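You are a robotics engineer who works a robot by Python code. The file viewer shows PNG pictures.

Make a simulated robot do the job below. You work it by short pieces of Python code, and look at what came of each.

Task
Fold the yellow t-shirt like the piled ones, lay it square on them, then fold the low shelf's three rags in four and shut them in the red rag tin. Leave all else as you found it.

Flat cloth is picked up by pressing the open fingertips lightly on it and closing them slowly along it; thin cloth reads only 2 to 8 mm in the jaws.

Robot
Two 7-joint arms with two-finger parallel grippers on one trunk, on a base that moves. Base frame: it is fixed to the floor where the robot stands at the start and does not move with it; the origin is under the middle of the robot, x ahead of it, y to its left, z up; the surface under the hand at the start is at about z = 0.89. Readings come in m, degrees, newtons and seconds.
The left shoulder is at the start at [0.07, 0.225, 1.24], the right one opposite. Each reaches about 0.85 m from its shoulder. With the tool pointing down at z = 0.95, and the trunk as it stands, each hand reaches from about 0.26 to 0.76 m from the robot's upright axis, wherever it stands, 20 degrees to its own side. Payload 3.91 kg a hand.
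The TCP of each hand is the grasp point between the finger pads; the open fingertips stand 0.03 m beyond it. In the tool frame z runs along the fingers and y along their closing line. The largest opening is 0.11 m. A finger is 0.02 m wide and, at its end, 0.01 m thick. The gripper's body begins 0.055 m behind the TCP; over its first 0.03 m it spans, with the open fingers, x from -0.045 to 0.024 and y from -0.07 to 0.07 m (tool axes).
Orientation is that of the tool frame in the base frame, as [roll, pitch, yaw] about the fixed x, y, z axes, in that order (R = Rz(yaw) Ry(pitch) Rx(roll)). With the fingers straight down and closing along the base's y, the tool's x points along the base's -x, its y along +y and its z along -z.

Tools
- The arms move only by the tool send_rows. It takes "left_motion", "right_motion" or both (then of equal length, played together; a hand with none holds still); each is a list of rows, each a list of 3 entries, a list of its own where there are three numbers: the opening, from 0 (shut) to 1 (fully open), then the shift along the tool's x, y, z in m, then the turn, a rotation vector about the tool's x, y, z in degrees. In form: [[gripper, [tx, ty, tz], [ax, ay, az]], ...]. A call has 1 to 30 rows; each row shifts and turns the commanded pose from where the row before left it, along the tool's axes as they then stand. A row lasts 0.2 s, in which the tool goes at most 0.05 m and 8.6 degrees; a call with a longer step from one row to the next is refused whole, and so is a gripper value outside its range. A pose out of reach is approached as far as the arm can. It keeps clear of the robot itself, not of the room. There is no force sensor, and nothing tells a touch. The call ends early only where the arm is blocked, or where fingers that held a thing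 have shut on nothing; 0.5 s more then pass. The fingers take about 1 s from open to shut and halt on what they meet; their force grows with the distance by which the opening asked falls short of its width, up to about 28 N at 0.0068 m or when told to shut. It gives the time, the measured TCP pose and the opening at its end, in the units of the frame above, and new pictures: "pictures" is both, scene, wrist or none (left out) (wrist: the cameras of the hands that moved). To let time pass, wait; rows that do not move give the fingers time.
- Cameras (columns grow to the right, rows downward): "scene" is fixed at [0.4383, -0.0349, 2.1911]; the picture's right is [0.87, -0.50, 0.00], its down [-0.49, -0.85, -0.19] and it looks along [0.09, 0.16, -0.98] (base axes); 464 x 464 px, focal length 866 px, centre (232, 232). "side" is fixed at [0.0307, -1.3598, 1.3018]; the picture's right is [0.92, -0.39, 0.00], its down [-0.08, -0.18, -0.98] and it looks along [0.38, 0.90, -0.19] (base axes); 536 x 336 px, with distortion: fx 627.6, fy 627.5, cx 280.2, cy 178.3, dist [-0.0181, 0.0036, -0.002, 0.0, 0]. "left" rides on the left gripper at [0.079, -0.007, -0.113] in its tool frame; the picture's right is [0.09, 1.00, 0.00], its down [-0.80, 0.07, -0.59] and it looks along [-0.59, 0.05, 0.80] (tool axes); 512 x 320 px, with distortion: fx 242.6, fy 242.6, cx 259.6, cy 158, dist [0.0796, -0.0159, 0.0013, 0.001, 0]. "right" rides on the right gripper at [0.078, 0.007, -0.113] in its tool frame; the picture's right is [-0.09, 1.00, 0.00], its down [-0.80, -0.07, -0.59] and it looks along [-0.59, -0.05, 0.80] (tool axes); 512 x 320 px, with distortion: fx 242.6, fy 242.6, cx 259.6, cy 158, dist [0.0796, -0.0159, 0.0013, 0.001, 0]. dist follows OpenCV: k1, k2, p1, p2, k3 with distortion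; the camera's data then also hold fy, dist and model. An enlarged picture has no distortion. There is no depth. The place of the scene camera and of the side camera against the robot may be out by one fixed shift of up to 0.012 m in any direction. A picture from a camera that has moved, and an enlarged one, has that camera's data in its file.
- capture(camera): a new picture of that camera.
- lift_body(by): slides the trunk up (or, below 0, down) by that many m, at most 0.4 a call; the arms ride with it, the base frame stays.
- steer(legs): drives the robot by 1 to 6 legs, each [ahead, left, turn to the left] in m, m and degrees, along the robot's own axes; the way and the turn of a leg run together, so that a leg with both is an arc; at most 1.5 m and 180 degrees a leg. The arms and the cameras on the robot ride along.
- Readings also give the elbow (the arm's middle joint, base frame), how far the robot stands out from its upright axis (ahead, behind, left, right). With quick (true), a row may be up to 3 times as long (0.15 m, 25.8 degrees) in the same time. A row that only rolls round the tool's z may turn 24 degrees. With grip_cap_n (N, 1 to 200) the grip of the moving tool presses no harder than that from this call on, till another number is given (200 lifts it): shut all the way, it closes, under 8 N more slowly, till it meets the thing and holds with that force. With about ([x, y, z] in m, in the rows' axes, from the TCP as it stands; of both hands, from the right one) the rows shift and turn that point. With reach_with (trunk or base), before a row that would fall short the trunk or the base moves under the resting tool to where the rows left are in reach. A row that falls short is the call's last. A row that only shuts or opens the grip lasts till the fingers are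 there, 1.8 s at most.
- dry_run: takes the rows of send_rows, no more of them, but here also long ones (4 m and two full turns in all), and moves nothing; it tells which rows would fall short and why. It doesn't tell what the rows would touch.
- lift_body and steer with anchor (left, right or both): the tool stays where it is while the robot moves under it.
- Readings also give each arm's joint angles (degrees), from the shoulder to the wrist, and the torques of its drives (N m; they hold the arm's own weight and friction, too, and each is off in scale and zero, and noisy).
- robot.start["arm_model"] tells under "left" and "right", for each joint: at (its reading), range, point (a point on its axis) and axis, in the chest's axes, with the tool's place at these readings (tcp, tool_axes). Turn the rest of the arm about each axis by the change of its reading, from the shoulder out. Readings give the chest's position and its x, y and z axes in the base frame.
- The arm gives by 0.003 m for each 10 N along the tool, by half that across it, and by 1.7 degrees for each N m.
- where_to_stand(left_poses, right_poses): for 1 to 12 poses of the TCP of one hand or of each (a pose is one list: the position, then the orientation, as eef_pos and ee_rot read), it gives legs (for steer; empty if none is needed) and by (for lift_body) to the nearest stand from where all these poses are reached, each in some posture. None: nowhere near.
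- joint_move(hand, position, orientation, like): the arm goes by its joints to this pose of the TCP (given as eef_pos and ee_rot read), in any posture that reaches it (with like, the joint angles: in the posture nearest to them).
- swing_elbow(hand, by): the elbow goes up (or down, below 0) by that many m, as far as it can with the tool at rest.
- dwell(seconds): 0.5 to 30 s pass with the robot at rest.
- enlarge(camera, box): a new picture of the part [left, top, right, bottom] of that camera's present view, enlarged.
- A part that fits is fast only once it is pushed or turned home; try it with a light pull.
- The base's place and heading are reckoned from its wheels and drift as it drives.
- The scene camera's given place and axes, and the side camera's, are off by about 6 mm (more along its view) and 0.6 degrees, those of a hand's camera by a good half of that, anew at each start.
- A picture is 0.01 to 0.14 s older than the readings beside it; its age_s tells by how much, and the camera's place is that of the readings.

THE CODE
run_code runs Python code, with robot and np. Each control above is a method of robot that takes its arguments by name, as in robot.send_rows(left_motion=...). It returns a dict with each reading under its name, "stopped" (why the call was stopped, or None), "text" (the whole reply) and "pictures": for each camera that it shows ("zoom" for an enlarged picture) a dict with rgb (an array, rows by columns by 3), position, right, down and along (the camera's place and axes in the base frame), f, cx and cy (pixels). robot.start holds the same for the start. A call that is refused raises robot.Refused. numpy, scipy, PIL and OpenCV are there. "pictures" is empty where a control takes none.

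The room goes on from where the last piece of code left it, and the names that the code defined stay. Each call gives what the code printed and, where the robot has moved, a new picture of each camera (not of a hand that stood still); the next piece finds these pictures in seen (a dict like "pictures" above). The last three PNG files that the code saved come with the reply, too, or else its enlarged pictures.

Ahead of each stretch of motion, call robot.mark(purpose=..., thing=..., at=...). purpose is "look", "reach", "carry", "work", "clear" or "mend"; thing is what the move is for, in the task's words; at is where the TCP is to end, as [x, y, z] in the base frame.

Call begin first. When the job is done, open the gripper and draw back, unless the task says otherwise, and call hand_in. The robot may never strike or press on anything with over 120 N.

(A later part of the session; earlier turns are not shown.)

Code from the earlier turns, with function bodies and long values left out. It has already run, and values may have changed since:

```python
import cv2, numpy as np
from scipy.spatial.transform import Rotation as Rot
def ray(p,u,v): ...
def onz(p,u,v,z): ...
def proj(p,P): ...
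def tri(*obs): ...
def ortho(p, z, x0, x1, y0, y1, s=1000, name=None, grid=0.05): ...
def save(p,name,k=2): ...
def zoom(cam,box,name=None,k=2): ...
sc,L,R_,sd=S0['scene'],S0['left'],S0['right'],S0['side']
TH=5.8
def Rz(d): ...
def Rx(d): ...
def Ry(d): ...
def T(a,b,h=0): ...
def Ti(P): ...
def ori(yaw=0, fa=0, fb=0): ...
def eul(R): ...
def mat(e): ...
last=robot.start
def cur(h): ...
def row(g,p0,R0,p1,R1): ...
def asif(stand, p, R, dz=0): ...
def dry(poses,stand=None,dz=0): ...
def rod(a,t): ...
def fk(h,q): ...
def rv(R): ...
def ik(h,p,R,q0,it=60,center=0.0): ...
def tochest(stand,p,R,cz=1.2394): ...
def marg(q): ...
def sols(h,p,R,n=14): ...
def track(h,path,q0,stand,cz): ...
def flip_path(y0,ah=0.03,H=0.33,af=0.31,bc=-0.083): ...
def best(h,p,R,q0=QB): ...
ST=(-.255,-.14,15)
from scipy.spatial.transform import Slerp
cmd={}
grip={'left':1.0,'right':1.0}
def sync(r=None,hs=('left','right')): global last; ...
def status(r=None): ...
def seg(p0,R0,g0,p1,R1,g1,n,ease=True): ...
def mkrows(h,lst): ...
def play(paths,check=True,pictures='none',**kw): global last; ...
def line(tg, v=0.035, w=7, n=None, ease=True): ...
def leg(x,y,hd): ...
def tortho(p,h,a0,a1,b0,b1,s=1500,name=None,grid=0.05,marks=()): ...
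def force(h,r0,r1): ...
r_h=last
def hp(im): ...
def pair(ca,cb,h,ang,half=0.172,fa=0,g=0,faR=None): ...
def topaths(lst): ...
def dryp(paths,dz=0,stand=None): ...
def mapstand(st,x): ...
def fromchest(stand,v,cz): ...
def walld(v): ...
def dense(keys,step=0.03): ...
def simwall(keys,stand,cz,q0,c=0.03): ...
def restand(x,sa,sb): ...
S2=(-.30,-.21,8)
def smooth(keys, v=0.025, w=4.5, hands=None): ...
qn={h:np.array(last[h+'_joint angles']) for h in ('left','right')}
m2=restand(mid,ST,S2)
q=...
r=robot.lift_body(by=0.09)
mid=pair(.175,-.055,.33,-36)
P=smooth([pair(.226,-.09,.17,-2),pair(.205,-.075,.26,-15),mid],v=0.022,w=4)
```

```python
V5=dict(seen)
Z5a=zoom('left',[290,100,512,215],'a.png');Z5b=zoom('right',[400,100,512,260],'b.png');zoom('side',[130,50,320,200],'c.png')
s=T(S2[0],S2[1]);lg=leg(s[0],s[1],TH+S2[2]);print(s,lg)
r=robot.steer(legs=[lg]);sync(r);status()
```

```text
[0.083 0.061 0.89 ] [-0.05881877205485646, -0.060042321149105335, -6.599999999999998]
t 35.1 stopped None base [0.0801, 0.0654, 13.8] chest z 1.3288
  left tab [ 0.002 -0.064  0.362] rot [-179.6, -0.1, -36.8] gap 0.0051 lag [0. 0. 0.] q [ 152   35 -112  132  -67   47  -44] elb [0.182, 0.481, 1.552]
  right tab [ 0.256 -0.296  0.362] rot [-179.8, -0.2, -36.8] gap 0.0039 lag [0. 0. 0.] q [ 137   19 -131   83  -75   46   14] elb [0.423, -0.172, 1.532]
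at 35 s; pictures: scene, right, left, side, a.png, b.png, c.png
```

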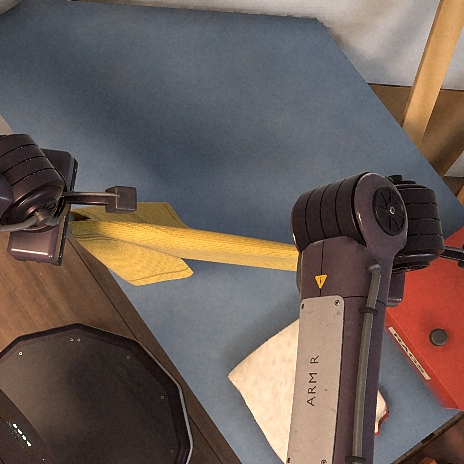

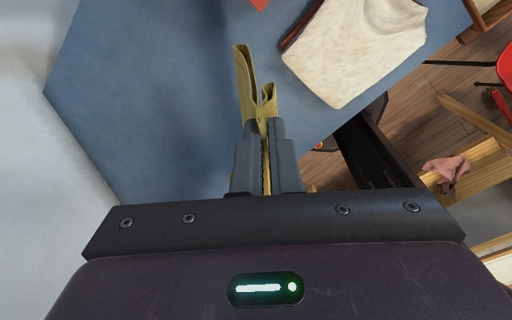

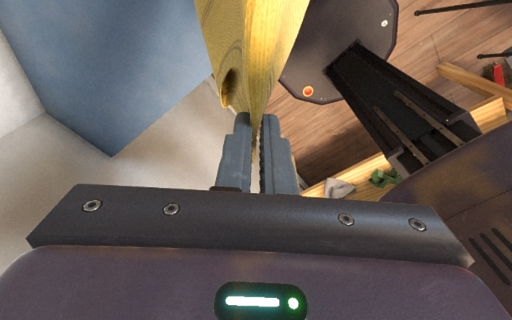

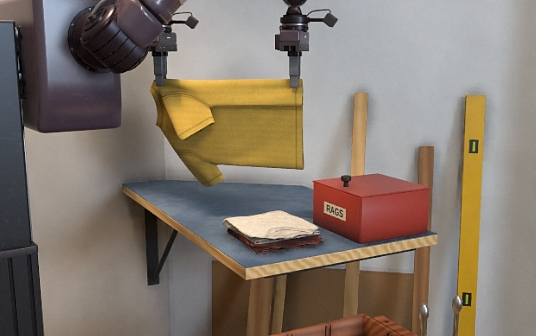

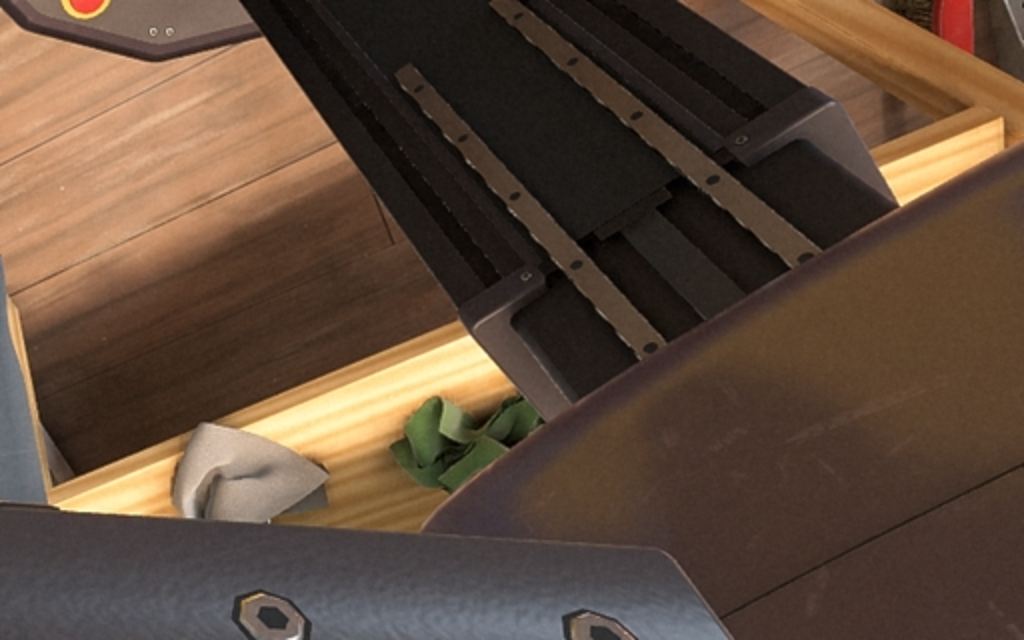

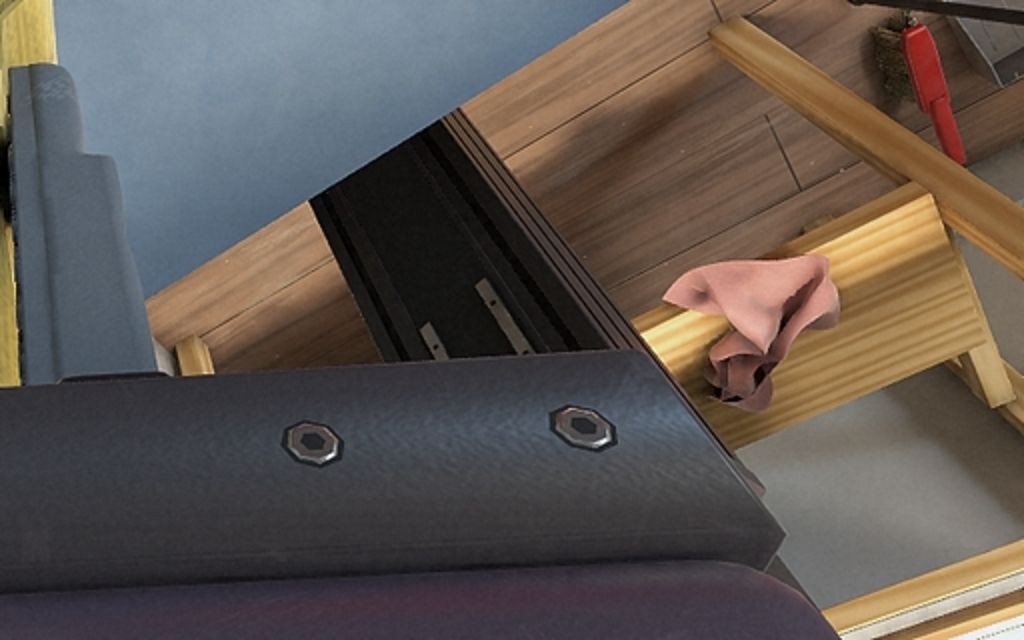

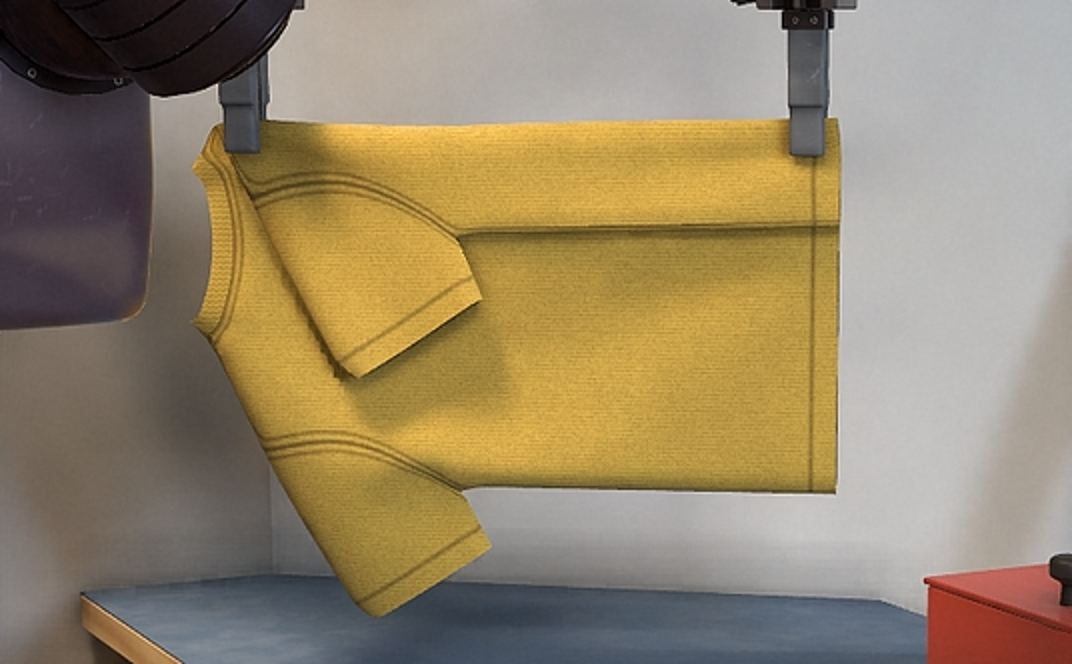

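```python
V6=dict(seen)
tortho(V6['right'],0.036,-0.05,0.35,-0.56,-0.1,name='a.png')
half=np.linalg.norm(cmd['left'][0]-cmd['right'][0])/2;print(half)
bc=-0.085
keys=[pair(.09,-.135,.33,-66,half),pair(.025,bc,.325,-90,half)]
P=smooth(keys,v=0.02,w=3.5)
ok=play(P);status();print(walld(Ti(last['left_elbow'])))
```

```text
0.17210177947946967
t 42.8 stopped None base [0.0803, 0.0659, 13.9] chest z 1.329
  left tab [0.027 0.091 0.353] rot [180.0, -0.5, -83.9] gap 0.0047 lag [ 1.9  3.9 -1.9] q [ 163   52 -137  127  -80   41 -126] elb [0.113, 0.535, 1.514]
  right tab [ 0.028 -0.254  0.354] rot [-179.8, -0.2, -83.9] gap 0.0039 lag [ 2.3  3.4 -0.9] q [ 145   34 -106  131  -72   44  106] elb [0.388, -0.25, 1.539]
0.119242128021047
at 43 s; pictures: scene, right, left, side, a.png
```

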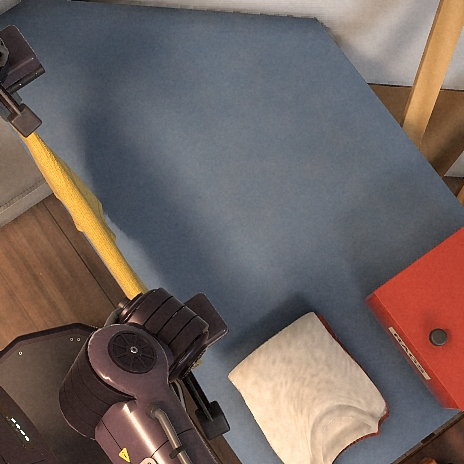

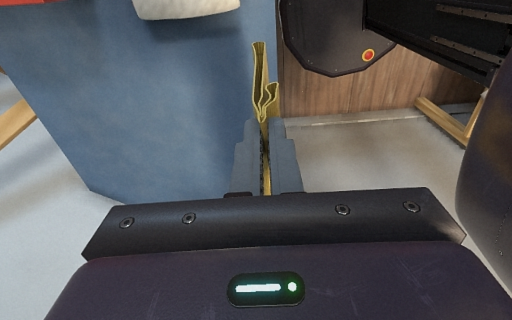

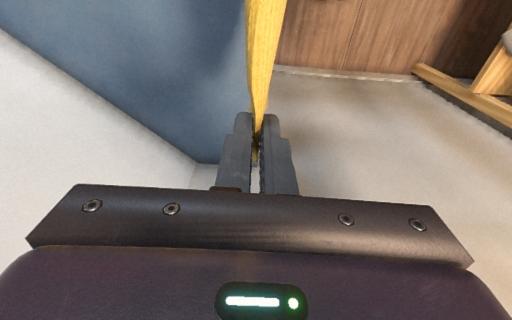

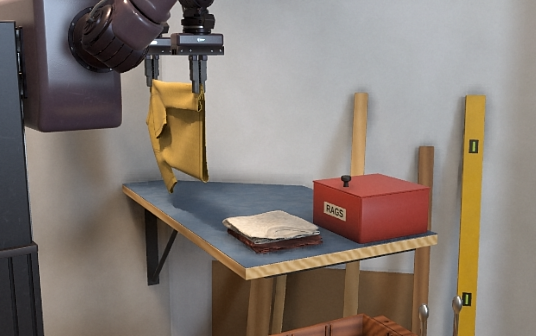

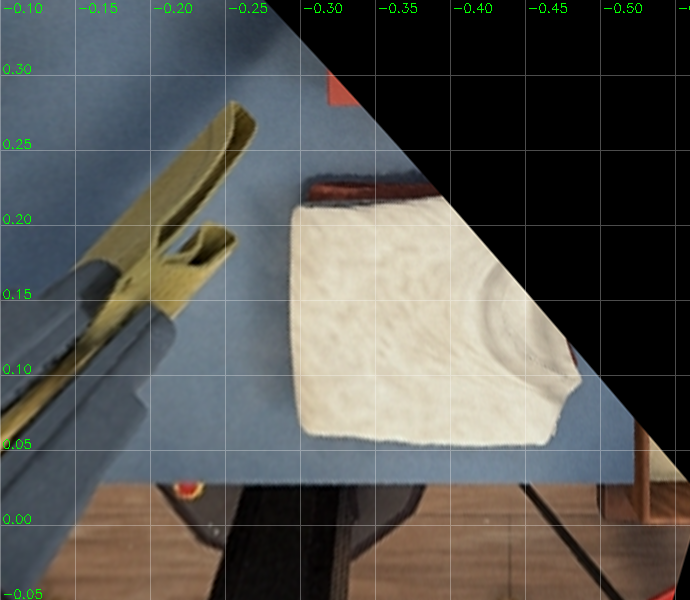

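```python
V7=dict(seen)
keys=[pair(.036,bc,.290,-90,half),pair(.075,bc,.248,-90,half),pair(.17,bc,.15,-90,half),pair(.262,bc,.055,-90,half),pair(.303,bc,.010,-90,half)]
robot.mark(purpose='work',thing='yellow t-shirt: lay face down with one side folded in',at=[float(x) for x in keys[-1]['left'][0]])
P=smooth(keys,v=0.018,w=3.5)
ok=play(P);status();print(walld(Ti(last['left_elbow'])))
zoom('side',[140,130,330,250],'c.png')
```

```text
t 49.2 stopped None base [0.0803, 0.0659, 13.9] chest z 1.3277
  left tab [0.305 0.09  0.039] rot [180.0, -0.4, -83.9] gap 0.0051 lag [ 2.1  2.7 -1.4] q [  90   11 -134   43  -56   31 -146] elb [0.375, 0.411, 1.314]
  right tab [ 0.305 -0.255  0.04 ] rot [-180.0, -0.3, -84.2] gap 0.0039 lag [ 1.9  2.7 -0.4] q [  92   11 -127   60  -59   19   61] elb [0.503, -0.111, 1.327]
0.2690840857777487
at 49 s; pictures: scene, right, left, side, c.png
```

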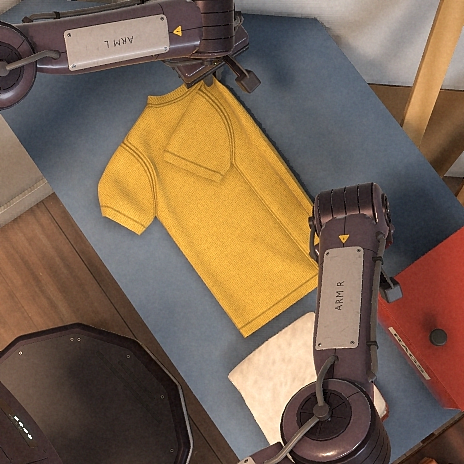

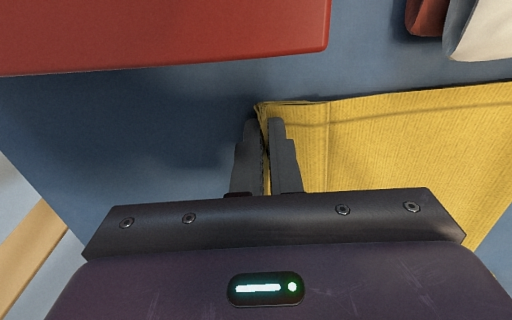

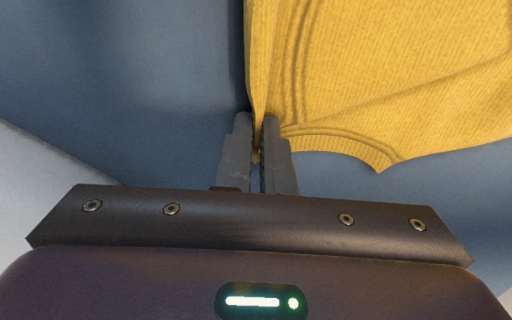

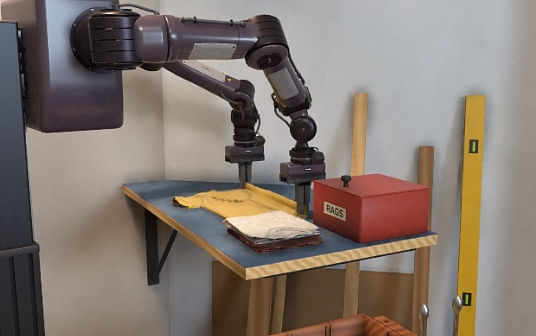

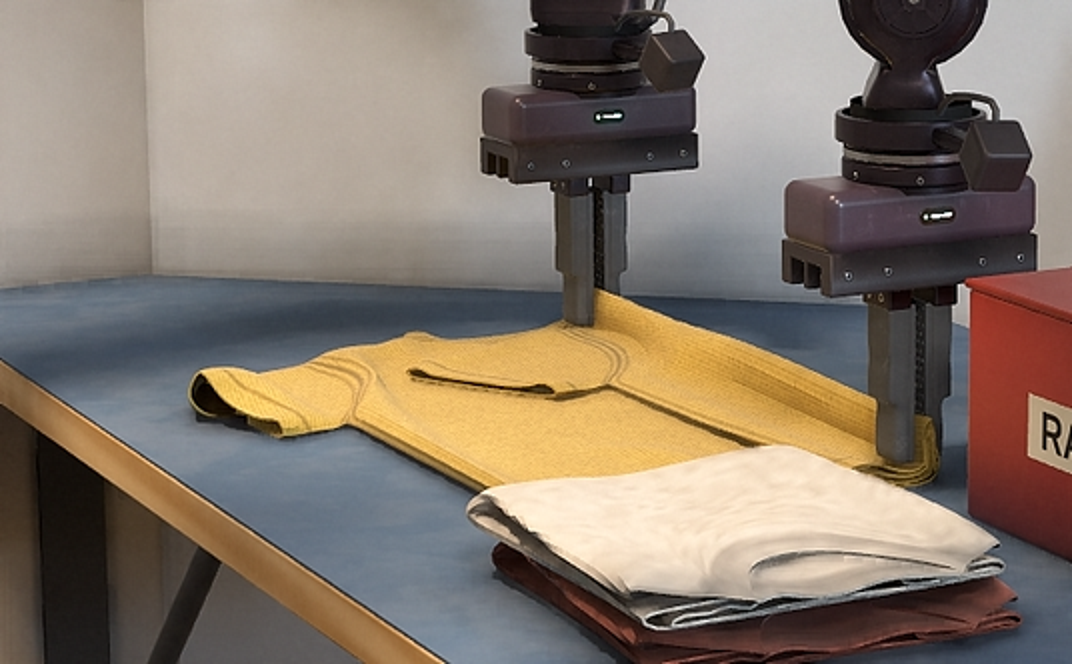

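```python
robot.mark(purpose='clear',thing='yellow t-shirt',at=[float(x) for x in T(.30,.087,.09)])
k=[pair(.311,bc,.011,-90,half,g=.18),pair(.321,bc,.013,-90,half,g=.4),pair(.32,bc,.05,-90,half,g=.45)]
P={h:seg(*cmd[h],0,*k[0][h],2,False)+seg(*k[0][h],*k[1][h],2,False)+seg(*k[1][h],*k[2][h],3,False) for h in ('left','right')}
hov={'left':(T(.09,.03,.14),ori(90),.45),'right':(T(.13,-.255,.14),ori(90),.45)}
m={h:(0.65*k[2][h][0]+0.35*hov[h][0]+[0,0,.025],ori(90),.45) for h in hov}
for h in P:P[h]+=seg(*k[2][h],*m[h],3,False)+seg(*m[h],*hov[h],5,True)
ok=play(P);status();print(walld(Ti(last['left_elbow'])))
zoom('side',[140,130,330,250],'c.png')
```

```text
t 53.2 stopped None base [0.0803, 0.0659, 13.9] chest z 1.3287
  left tab [0.091 0.033 0.139] rot [179.9, -0.4, -84.0] gap 0.048 lag [ 1.2  3.2 -1.1] q [ 111   43 -123  116  -67    6 -118] elb [0.263, 0.538, 1.402]
  right tab [ 0.132 -0.252  0.14 ] rot [179.9, -0.3, -84.1] gap 0.0503 lag [ 1.5  3.3 -0.2] q [ 105   30 -114  111  -70    6   87] elb [0.489, -0.207, 1.391]
0.13141593047200256
at 53 s; pictures: scene, right, left, side, c.png
```

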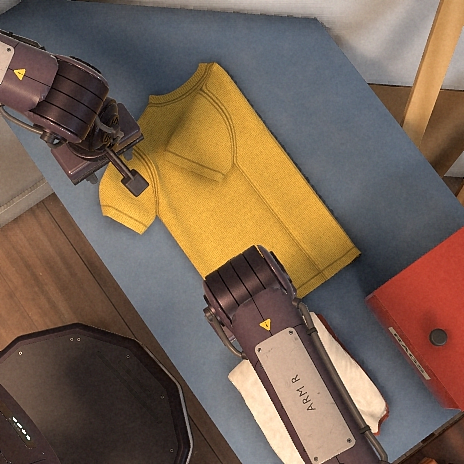

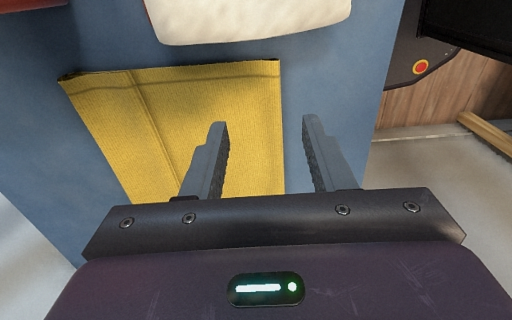

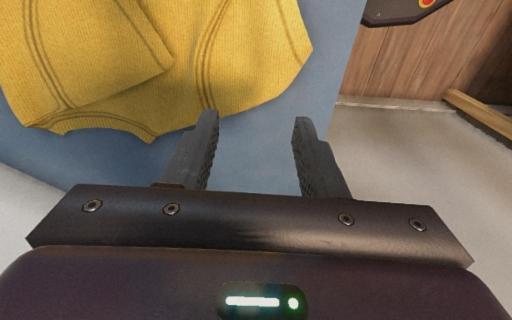

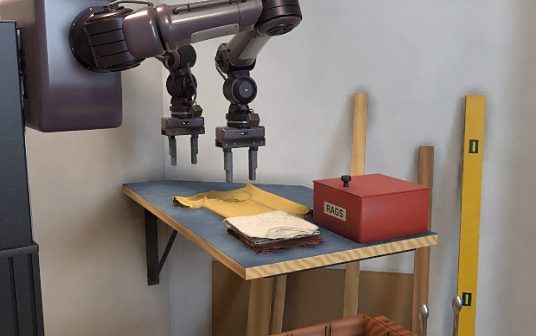

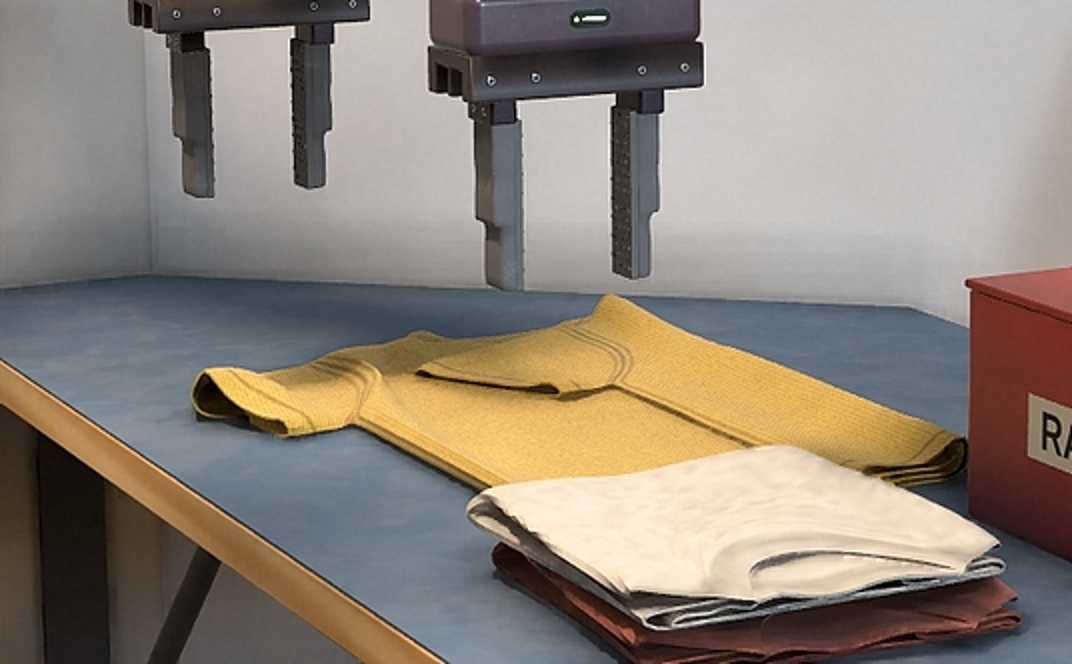

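```python
V8=dict(seen)
zz=zoom('scene',[85,50,375,340])
tortho(zz,0.005,-0.03,0.38,-0.33,0.17,s=1800,name='a.png')
tortho(V8['left'],0.006,-0.03,0.38,-0.15,0.17,s=1800,name='b.png')
tortho(V8['right'],0.004,-0.03,0.38,-0.35,-0.05,s=1800,name='c.png')
```

```text
at 53 s; pictures: a.png, b.png, c.png
```

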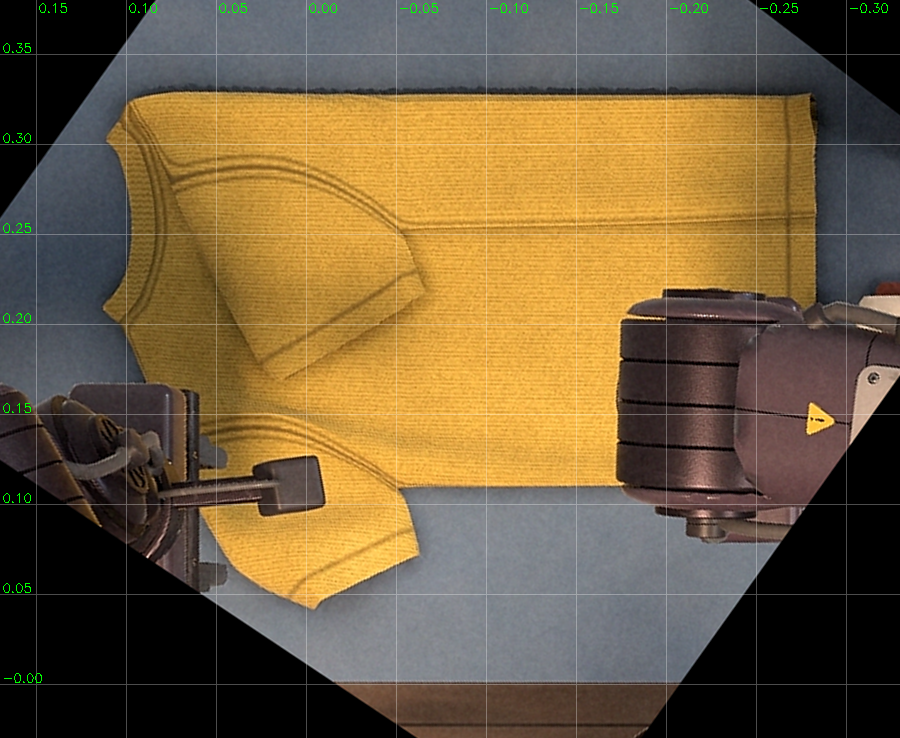

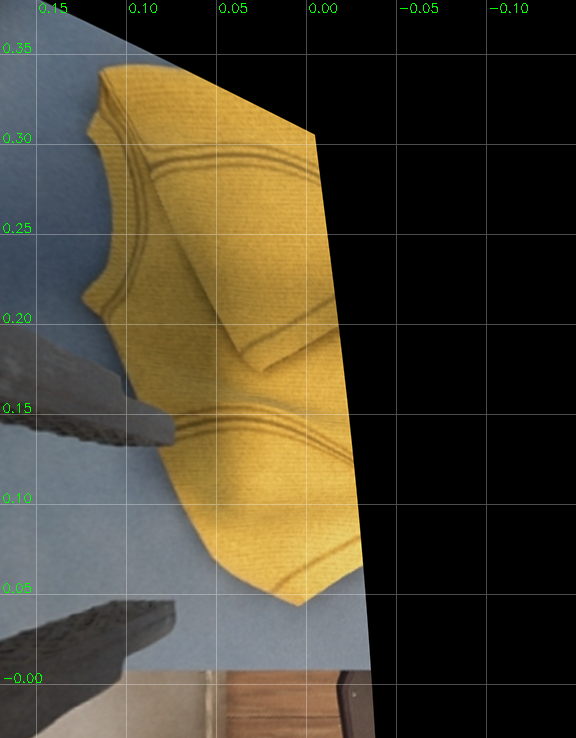

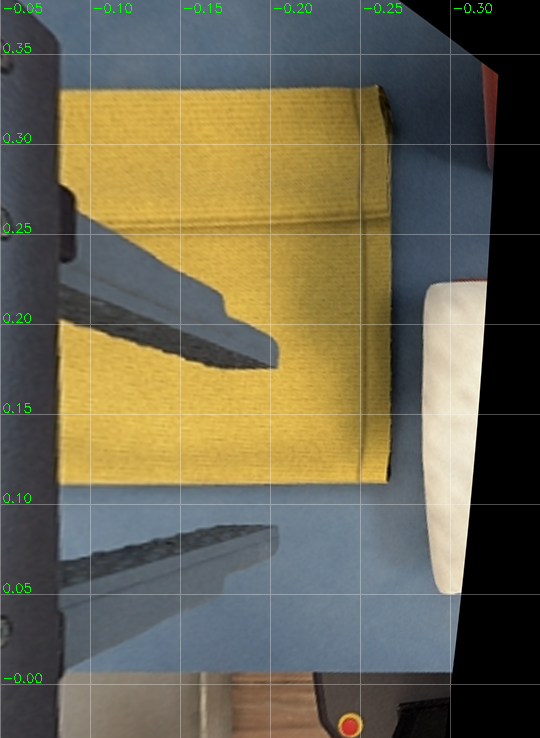

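```python
sync()
print('tin corner',Ti(tri((sd,313.5,181.5),(sc,374,292.5))[0]))
def tip(a,b,h,R):return T(a,b,h)-0.03*R[:,2]
def tp(a,b,h,yaw,fa=0,fb=0,g=0):
    R=ori(yaw,fa,fb);return (tip(a,b,h,R),R,g)
arc=[{'left':tp(.112,.013,.028,112,-3),'right':tp(.154,-.247,.013,90,-4)},
     {'left':tp(.135,.013,.050,102,-8),'right':tp(.161,-.247,.022,90,-10)},
     {'left':tp(.171,.013,.060,92,-14),'right':tp(.173,-.247,.028,90,-19)},
     {'left':tp(.212,.013,.048,80,-20),'right':tp(.188,-.247,.026,90,-29)},
     {'left':tp(.240,.013,.020,72,-24),'right':tp(.199,-.247,.019,90,-36)}]
pin={'left':tp(.085,.0015,0,118,g=.4),'right':tp(.135,-.247,0,90,g=.29)}
P=topaths([pin]+arc);print(robot.dry_run(**{h+'_motion':mkrows(h,P[h]) for h in P})['text'])
robot.mark(purpose='reach',thing='yellow t-shirt: near sleeve and hem corner',at=[float(x) for x in pin['left'][0]])
up={h:(p+[0,0,.03],R,g) for h,(p,R,g) in pin.items()}
P=smooth([up,pin],v=0.02,w=5);ok=play(P);status();print(walld(Ti(last['left_elbow'])))
zoom('left',[130,20,390,185],'b.png');zoom('right',[160,60,360,185],'c.png')
```

```text
tin corner [ 0.292 -0.343  0.108]
left hand would fall short: row 6 (row 6: joint 3 at its end (1 is at the shoulder); short by 0.028 m and 5.0 degrees; another posture of the arm reaches the last pose; with reach_with the robot looks for a place from which the rows are in reach)
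right hand would fall short: row 6 (row 6: joint 3 at its end (1 is at the shoulder); short by 0.006 m and 3.0 degrees; the last pose is in reach with the trunk moved by 0.1 m; with reach_with the robot looks for a place from which the rows are in reach)
t 55.9 stopped None base [0.0803, 0.0659, 13.9] chest z 1.3278
  left tab [0.085 0.002 0.032] rot [-179.7, 0.0, -56.3] gap 0.0437 lag [-0.1  0.5  2.2] q [  94   35 -123  108  -59   -6  -90] elb [0.306, 0.514, 1.334]
  right tab [ 0.135 -0.247  0.032] rot [-179.5, 0.4, -84.1] gap 0.0304 lag [0.4 0.2 2. ] q [  93   25 -121  102  -60   -4   82] elb [0.501, -0.182, 1.331]
0.1596384882627602
at 56 s; pictures: scene, right, left, side, b.png, c.png
```

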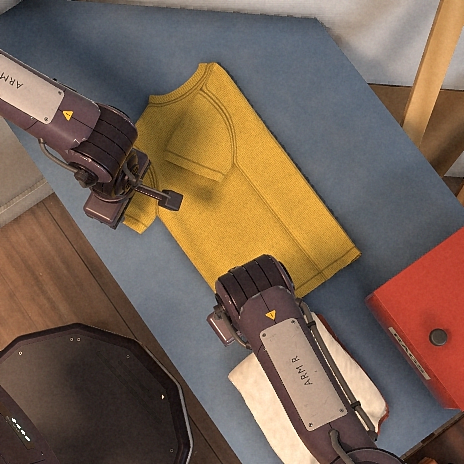

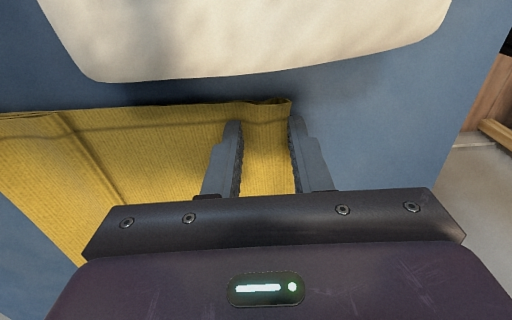

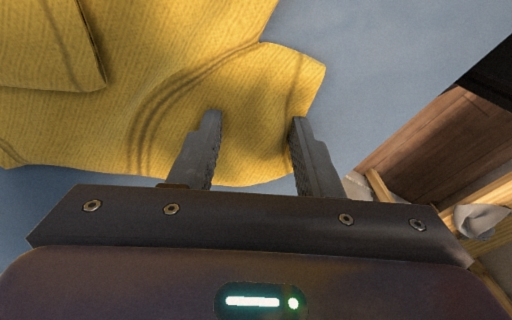

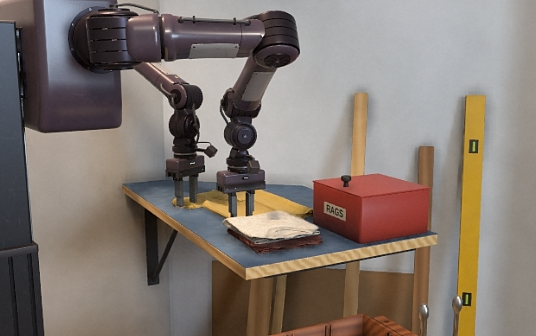

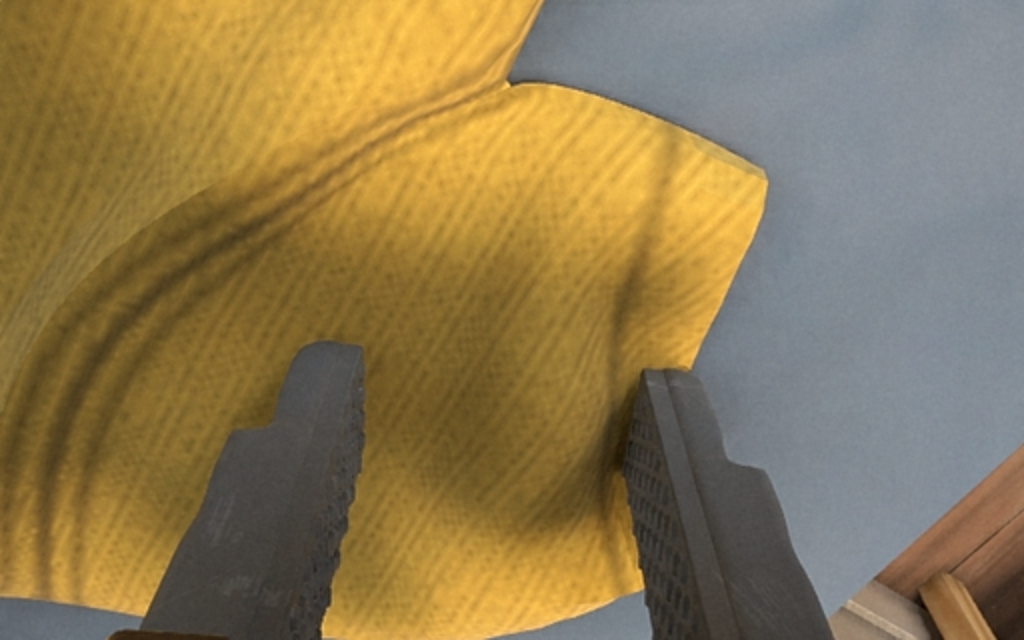

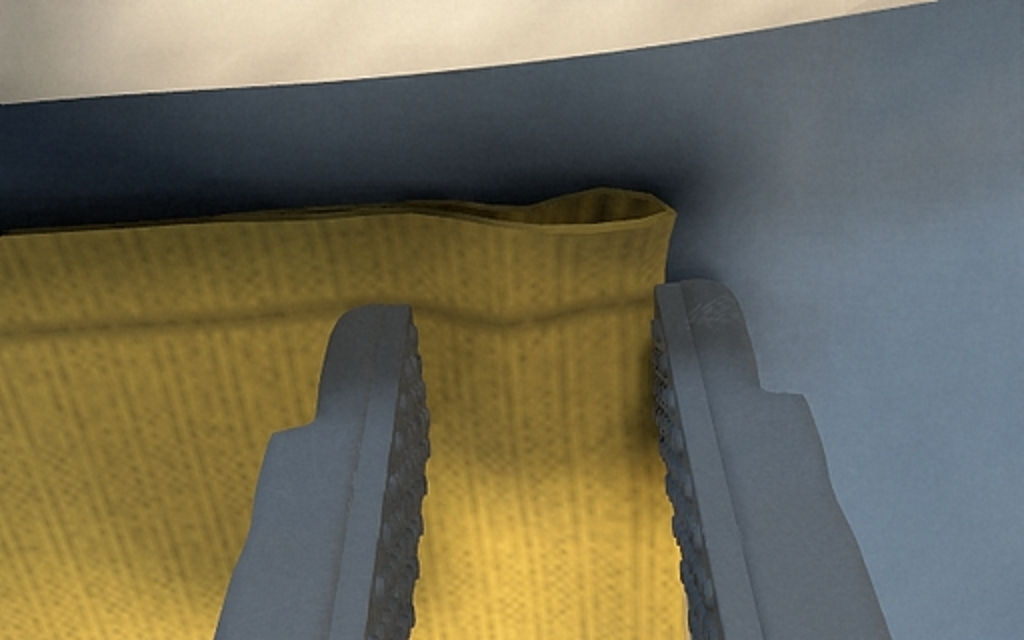

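```python
V9=dict(seen)
for h in ('left','right'):
    p,R=cur(h);g=last[h+'_finger_gap']/2
    print(h,proj(V9[h],[p+R@np.array([.01,s*g,.03]) for s in (-1,1)]))
def closing(h,side,n,press=0.0):
    # side: tool-y sign of the finger that stays put (0: symmetric)
    p,R=cmd[h];g0=grip[h];gs=list(np.linspace(g0,0.04,n+1)[1:])+[0,0]
    return [(p+R[:,1]*side*(g0-max(g,.04))*0.055-np.array([0,0,press]),R,g) for g in gs]
sl=np.sign(cmd['left'][1][:,1]@Rz(TH)[:,0]);sr=np.sign(cmd['right'][1][:,1]@Rz(TH)[:,0]);print(sl,sr)
P={'left':closing('left',sl,6,0.0007),'right':closing('right',sr,6,0.0007)}
ok=play(P,check=False);status()
zoom('left',[130,20,390,185],'b.png');zoom('right',[160,60,360,185],'c.png')
```

```text
left [[225.969 108.131]
 [294.058 113.712]]
right [[235.303 113.405]
 [282.762 109.586]]
-1.0 -1.0
t 62.4 stopped None base [0.0803, 0.0659, 13.9] chest z 1.3285
  left tab [0.102 0.009 0.032] rot [179.9, 0.0, -56.6] gap 0.0062 lag [-0.2 -1.3  2.9] q [  95   34 -124  104  -58   -4  -93] elb [0.309, 0.511, 1.338]
  right tab [ 0.147 -0.247  0.032] rot [-179.7, 0.3, -84.2] gap 0.0043 lag [-1.2  0.2  2.9] q [  92   25 -121   99  -60   -2   81] elb [0.501, -0.179, 1.331]
at 62 s; pictures: scene, right, left, side, b.png, c.png
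```

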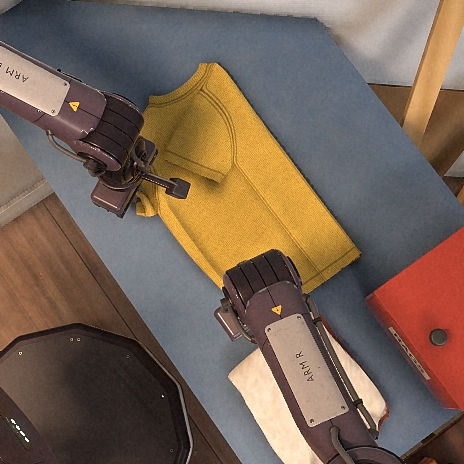

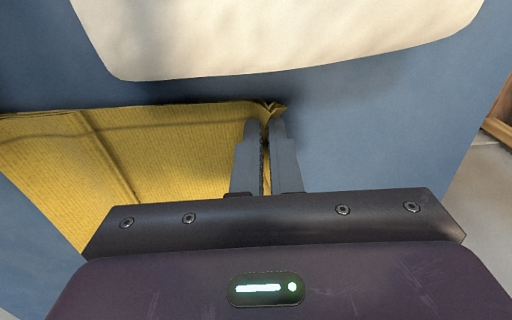

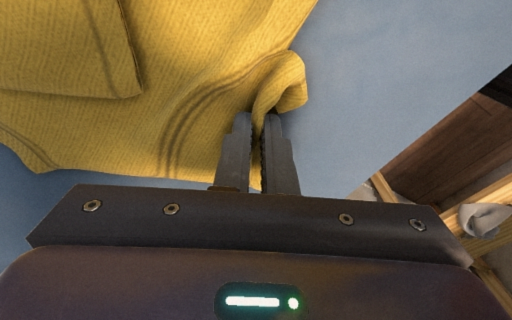

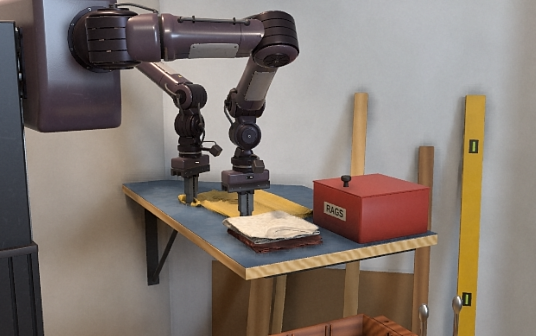

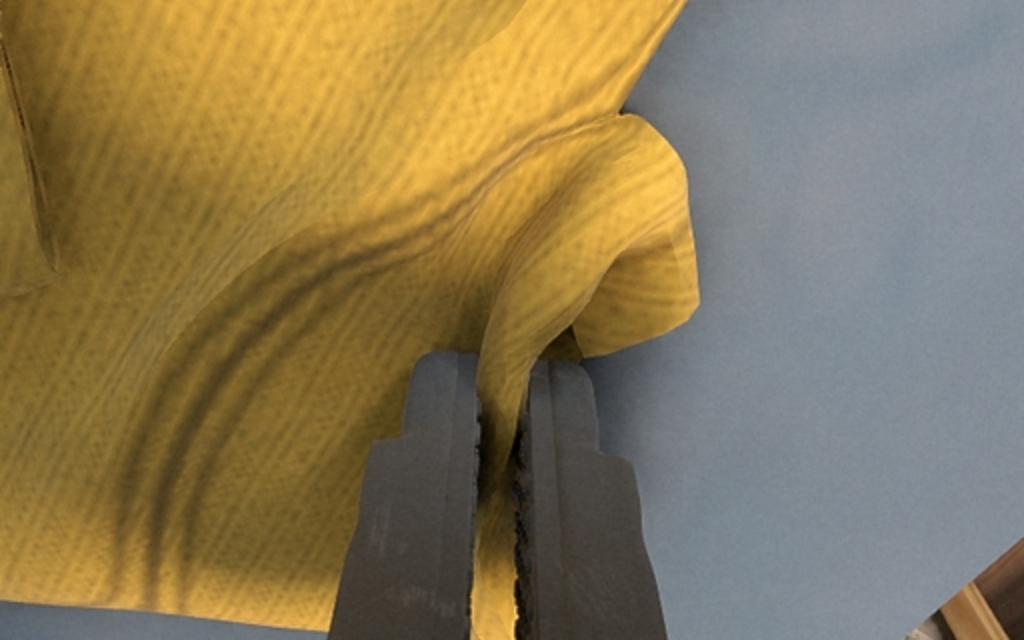

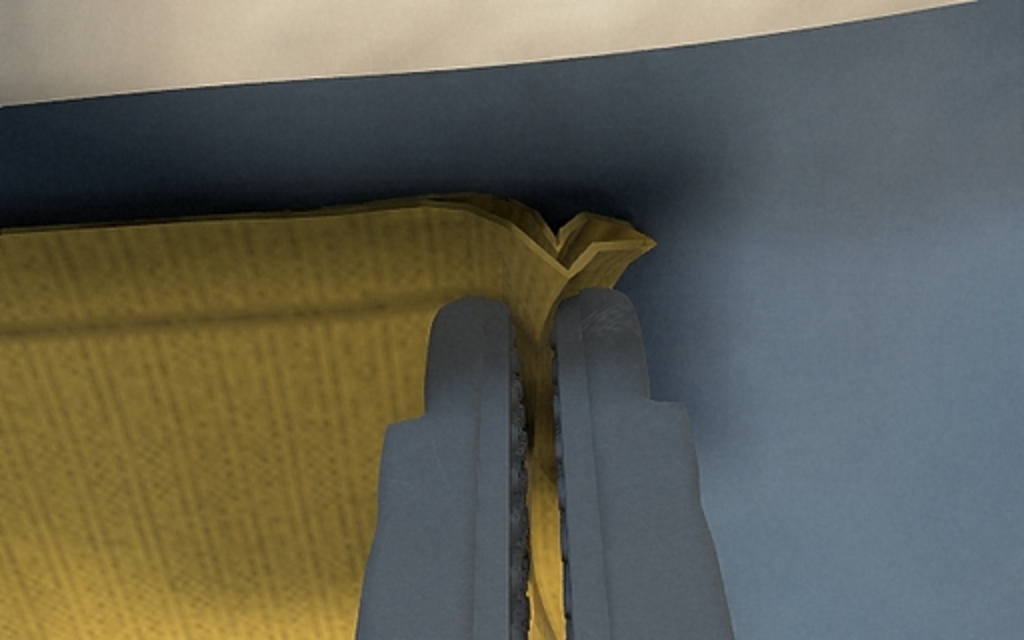

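```python
arc=[{'left':tp(.110,.011,.028,112,-2),'right':tp(.152,-.247,.014,90,-4)},
     {'left':tp(.135,.012,.052,102,-6),'right':tp(.161,-.247,.024,90,-10)},
     {'left':tp(.171,.012,.063,92,-10),'right':tp(.174,-.247,.030,90,-18)},
     {'left':tp(.214,.012,.050,80,-14),'right':tp(.190,-.247,.028,90,-26)},
     {'left':tp(.243,.012,.022,72,-16),'right':tp(.203,-.247,.020,90,-32)}]
robot.mark(purpose='work',thing='yellow t-shirt: fold the near side in',at=[float(x) for x in arc[-1]['left'][0]])
P=smooth(arc,v=0.012,w=4);print(len(P['left']));ok=play(P);status()
zoom('side',[140,130,330,250],'c.png')
```

```text
18
t 67.1 stopped None base [0.0803, 0.0659, 13.9] chest z 1.3287
  left tab [0.253 0.011 0.05 ] rot [164.8, -4.5, -101.7] gap 0.0055 lag [ 1.3 -0.3 -0.7] q [  91   -2 -144   41  -65   49 -160] elb [0.393, 0.347, 1.318]
  right tab [ 0.22  -0.247  0.045] rot [148.2, -0.1, -84.1] gap 0.0039 lag [ 1.1 -0.1 -0.3] q [  86   -5 -144   37  -76   63   44] elb [0.482, -0.032, 1.294]
at 67 s; pictures: scene, right, left, side, c.png
```

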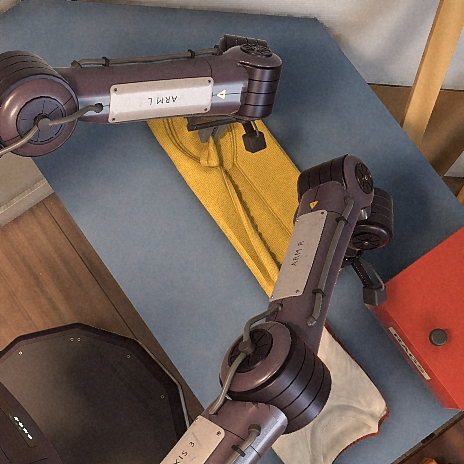

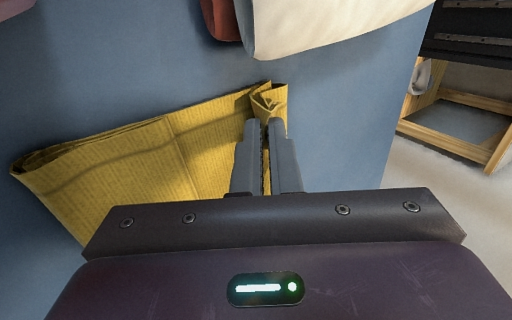

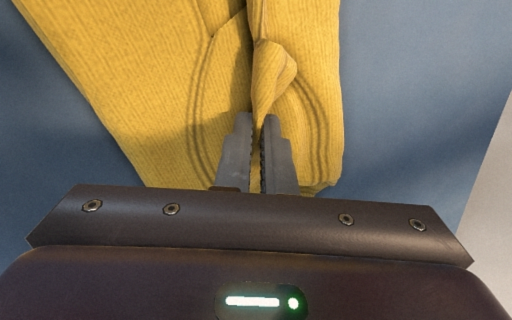

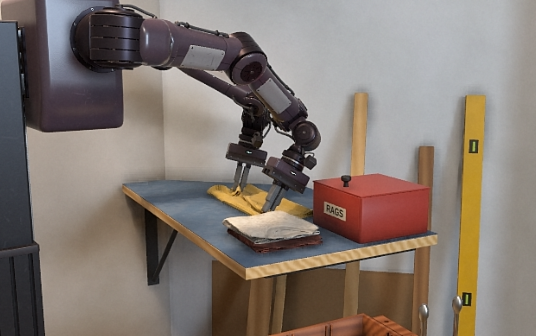

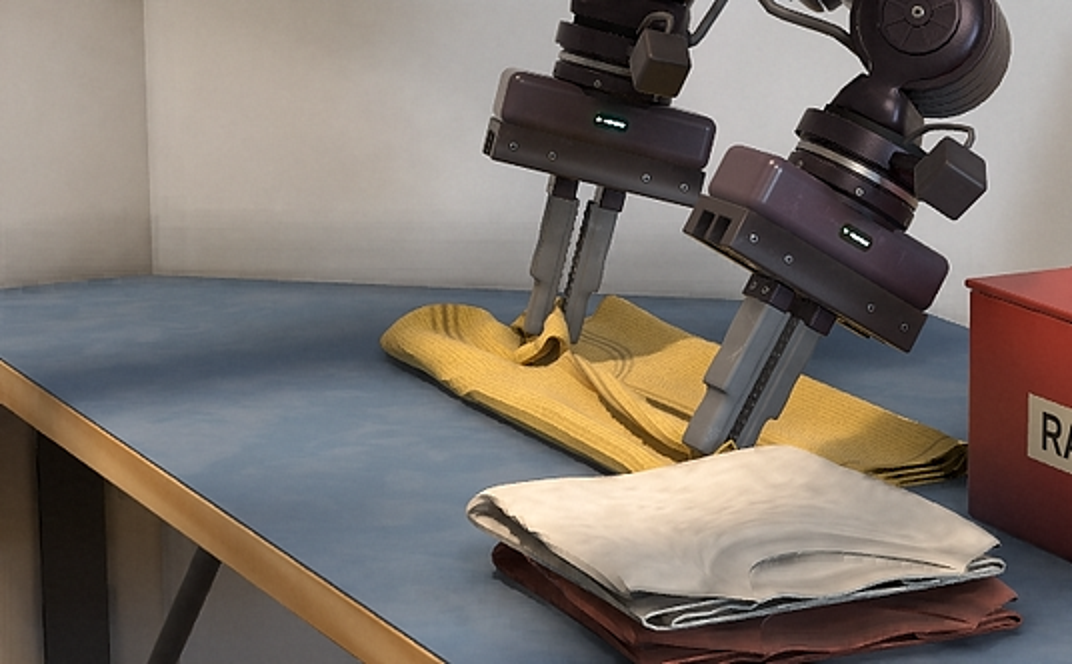

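```python
zz=zoom('scene',[85,50,375,340])
tortho(zz,0.01,0.1,0.38,-0.33,0.17,s=1800,name='a.png')
zoom('right',[200,60,330,150],'b.png');zoom('left',[170,10,370,135],'c.png')
```

```text
at 71 s; pictures: a.png, b.png, c.png
```

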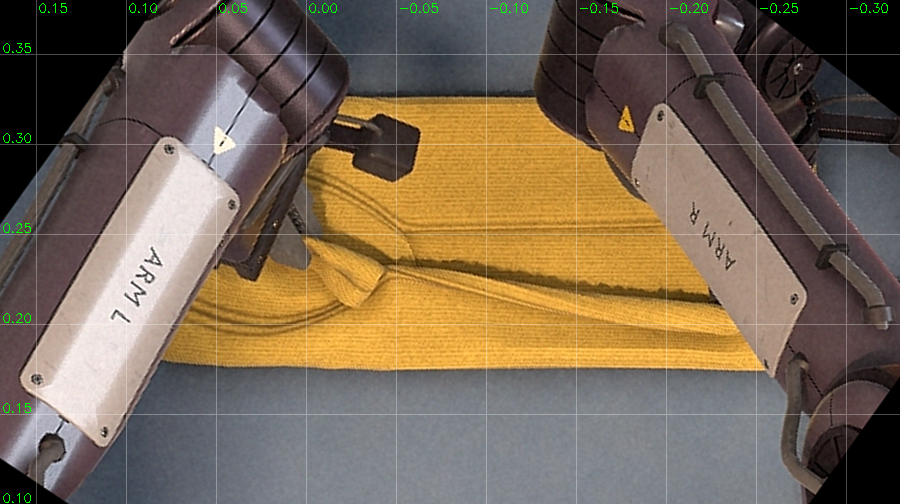

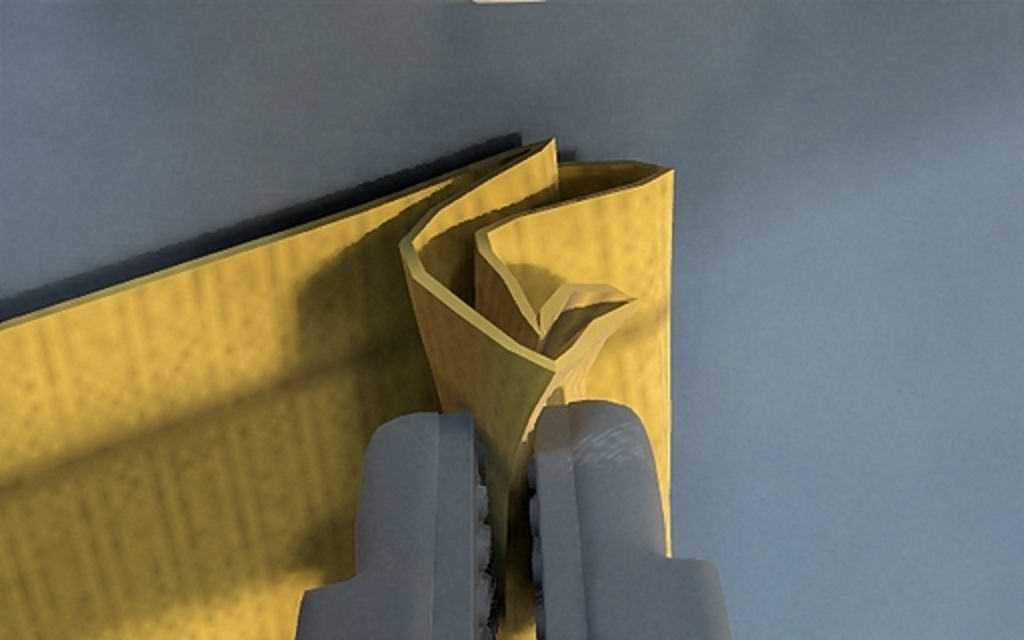

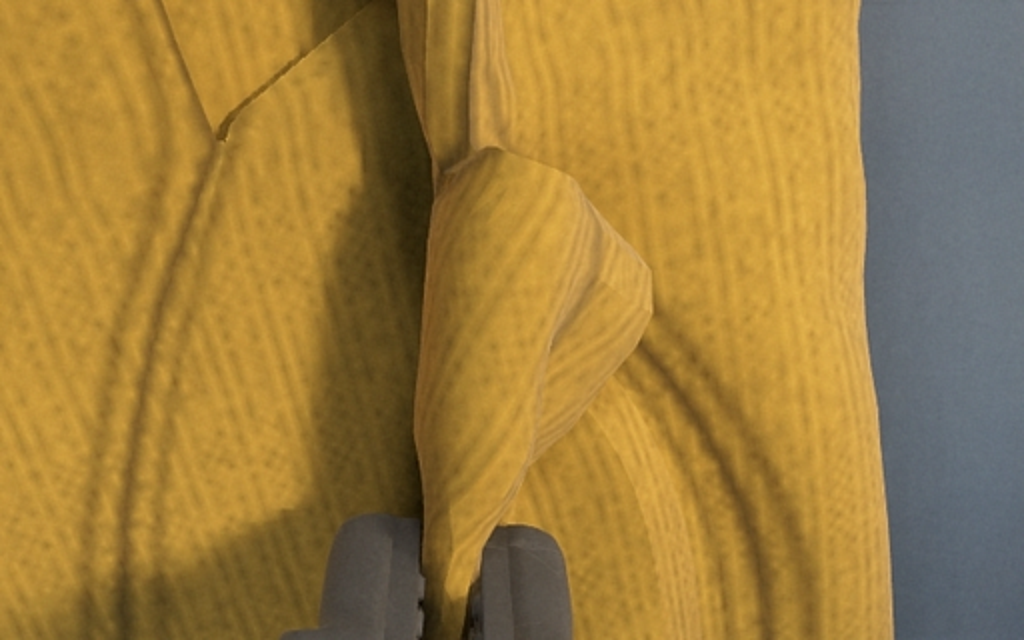

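```python
rel=[{'left':tp(.256,.010,.022,73,-11,g=.25),'right':tp(.214,-.247,.021,90,-25,g=.22)},
     {'left':tp(.280,.006,.021,76,-4,g=.35),'right':tp(.236,-.247,.019,90,-14,g=.3)},
     {'left':tp(.305,.002,.024,80,0,g=.35),'right':tp(.256,-.247,.022,90,-5,g=.3)},
     {'left':tp(.305,-.01,.07,86,0,g=.4),'right':tp(.255,-.247,.07,90,0,g=.4)},
     {'left':tp(.28,-.03,.12,90,0,g=.4),'right':tp(.22,-.25,.12,90,0,g=.4)}]
robot.mark(purpose='clear',thing='yellow t-shirt',at=[float(x) for x in rel[-1]['left'][0]])
P=smooth(rel,v=0.016,w=4);print(len(P['left']));ok=play(P);status()
zoom('side',[140,130,330,250],'c.png')
```

```text
16
t 75.7 stopped None base [0.0803, 0.0659, 13.9] chest z 1.3294
  left tab [ 0.28  -0.03   0.149] rot [180.0, -0.2, -84.2] gap 0.0433 lag [ 0.3 -0.4 -0.8] q [ 104   10 -123   64  -68   25 -133] elb [0.374, 0.4, 1.389]
  right tab [ 0.22  -0.251  0.149] rot [179.8, 0.1, -84.1] gap 0.0433 lag [-0.2 -0.8 -0.7] q [ 105   25 -115   92  -71   13   74] elb [0.494, -0.184, 1.393]
at 76 s; pictures: scene, right, left, side, c.png
```

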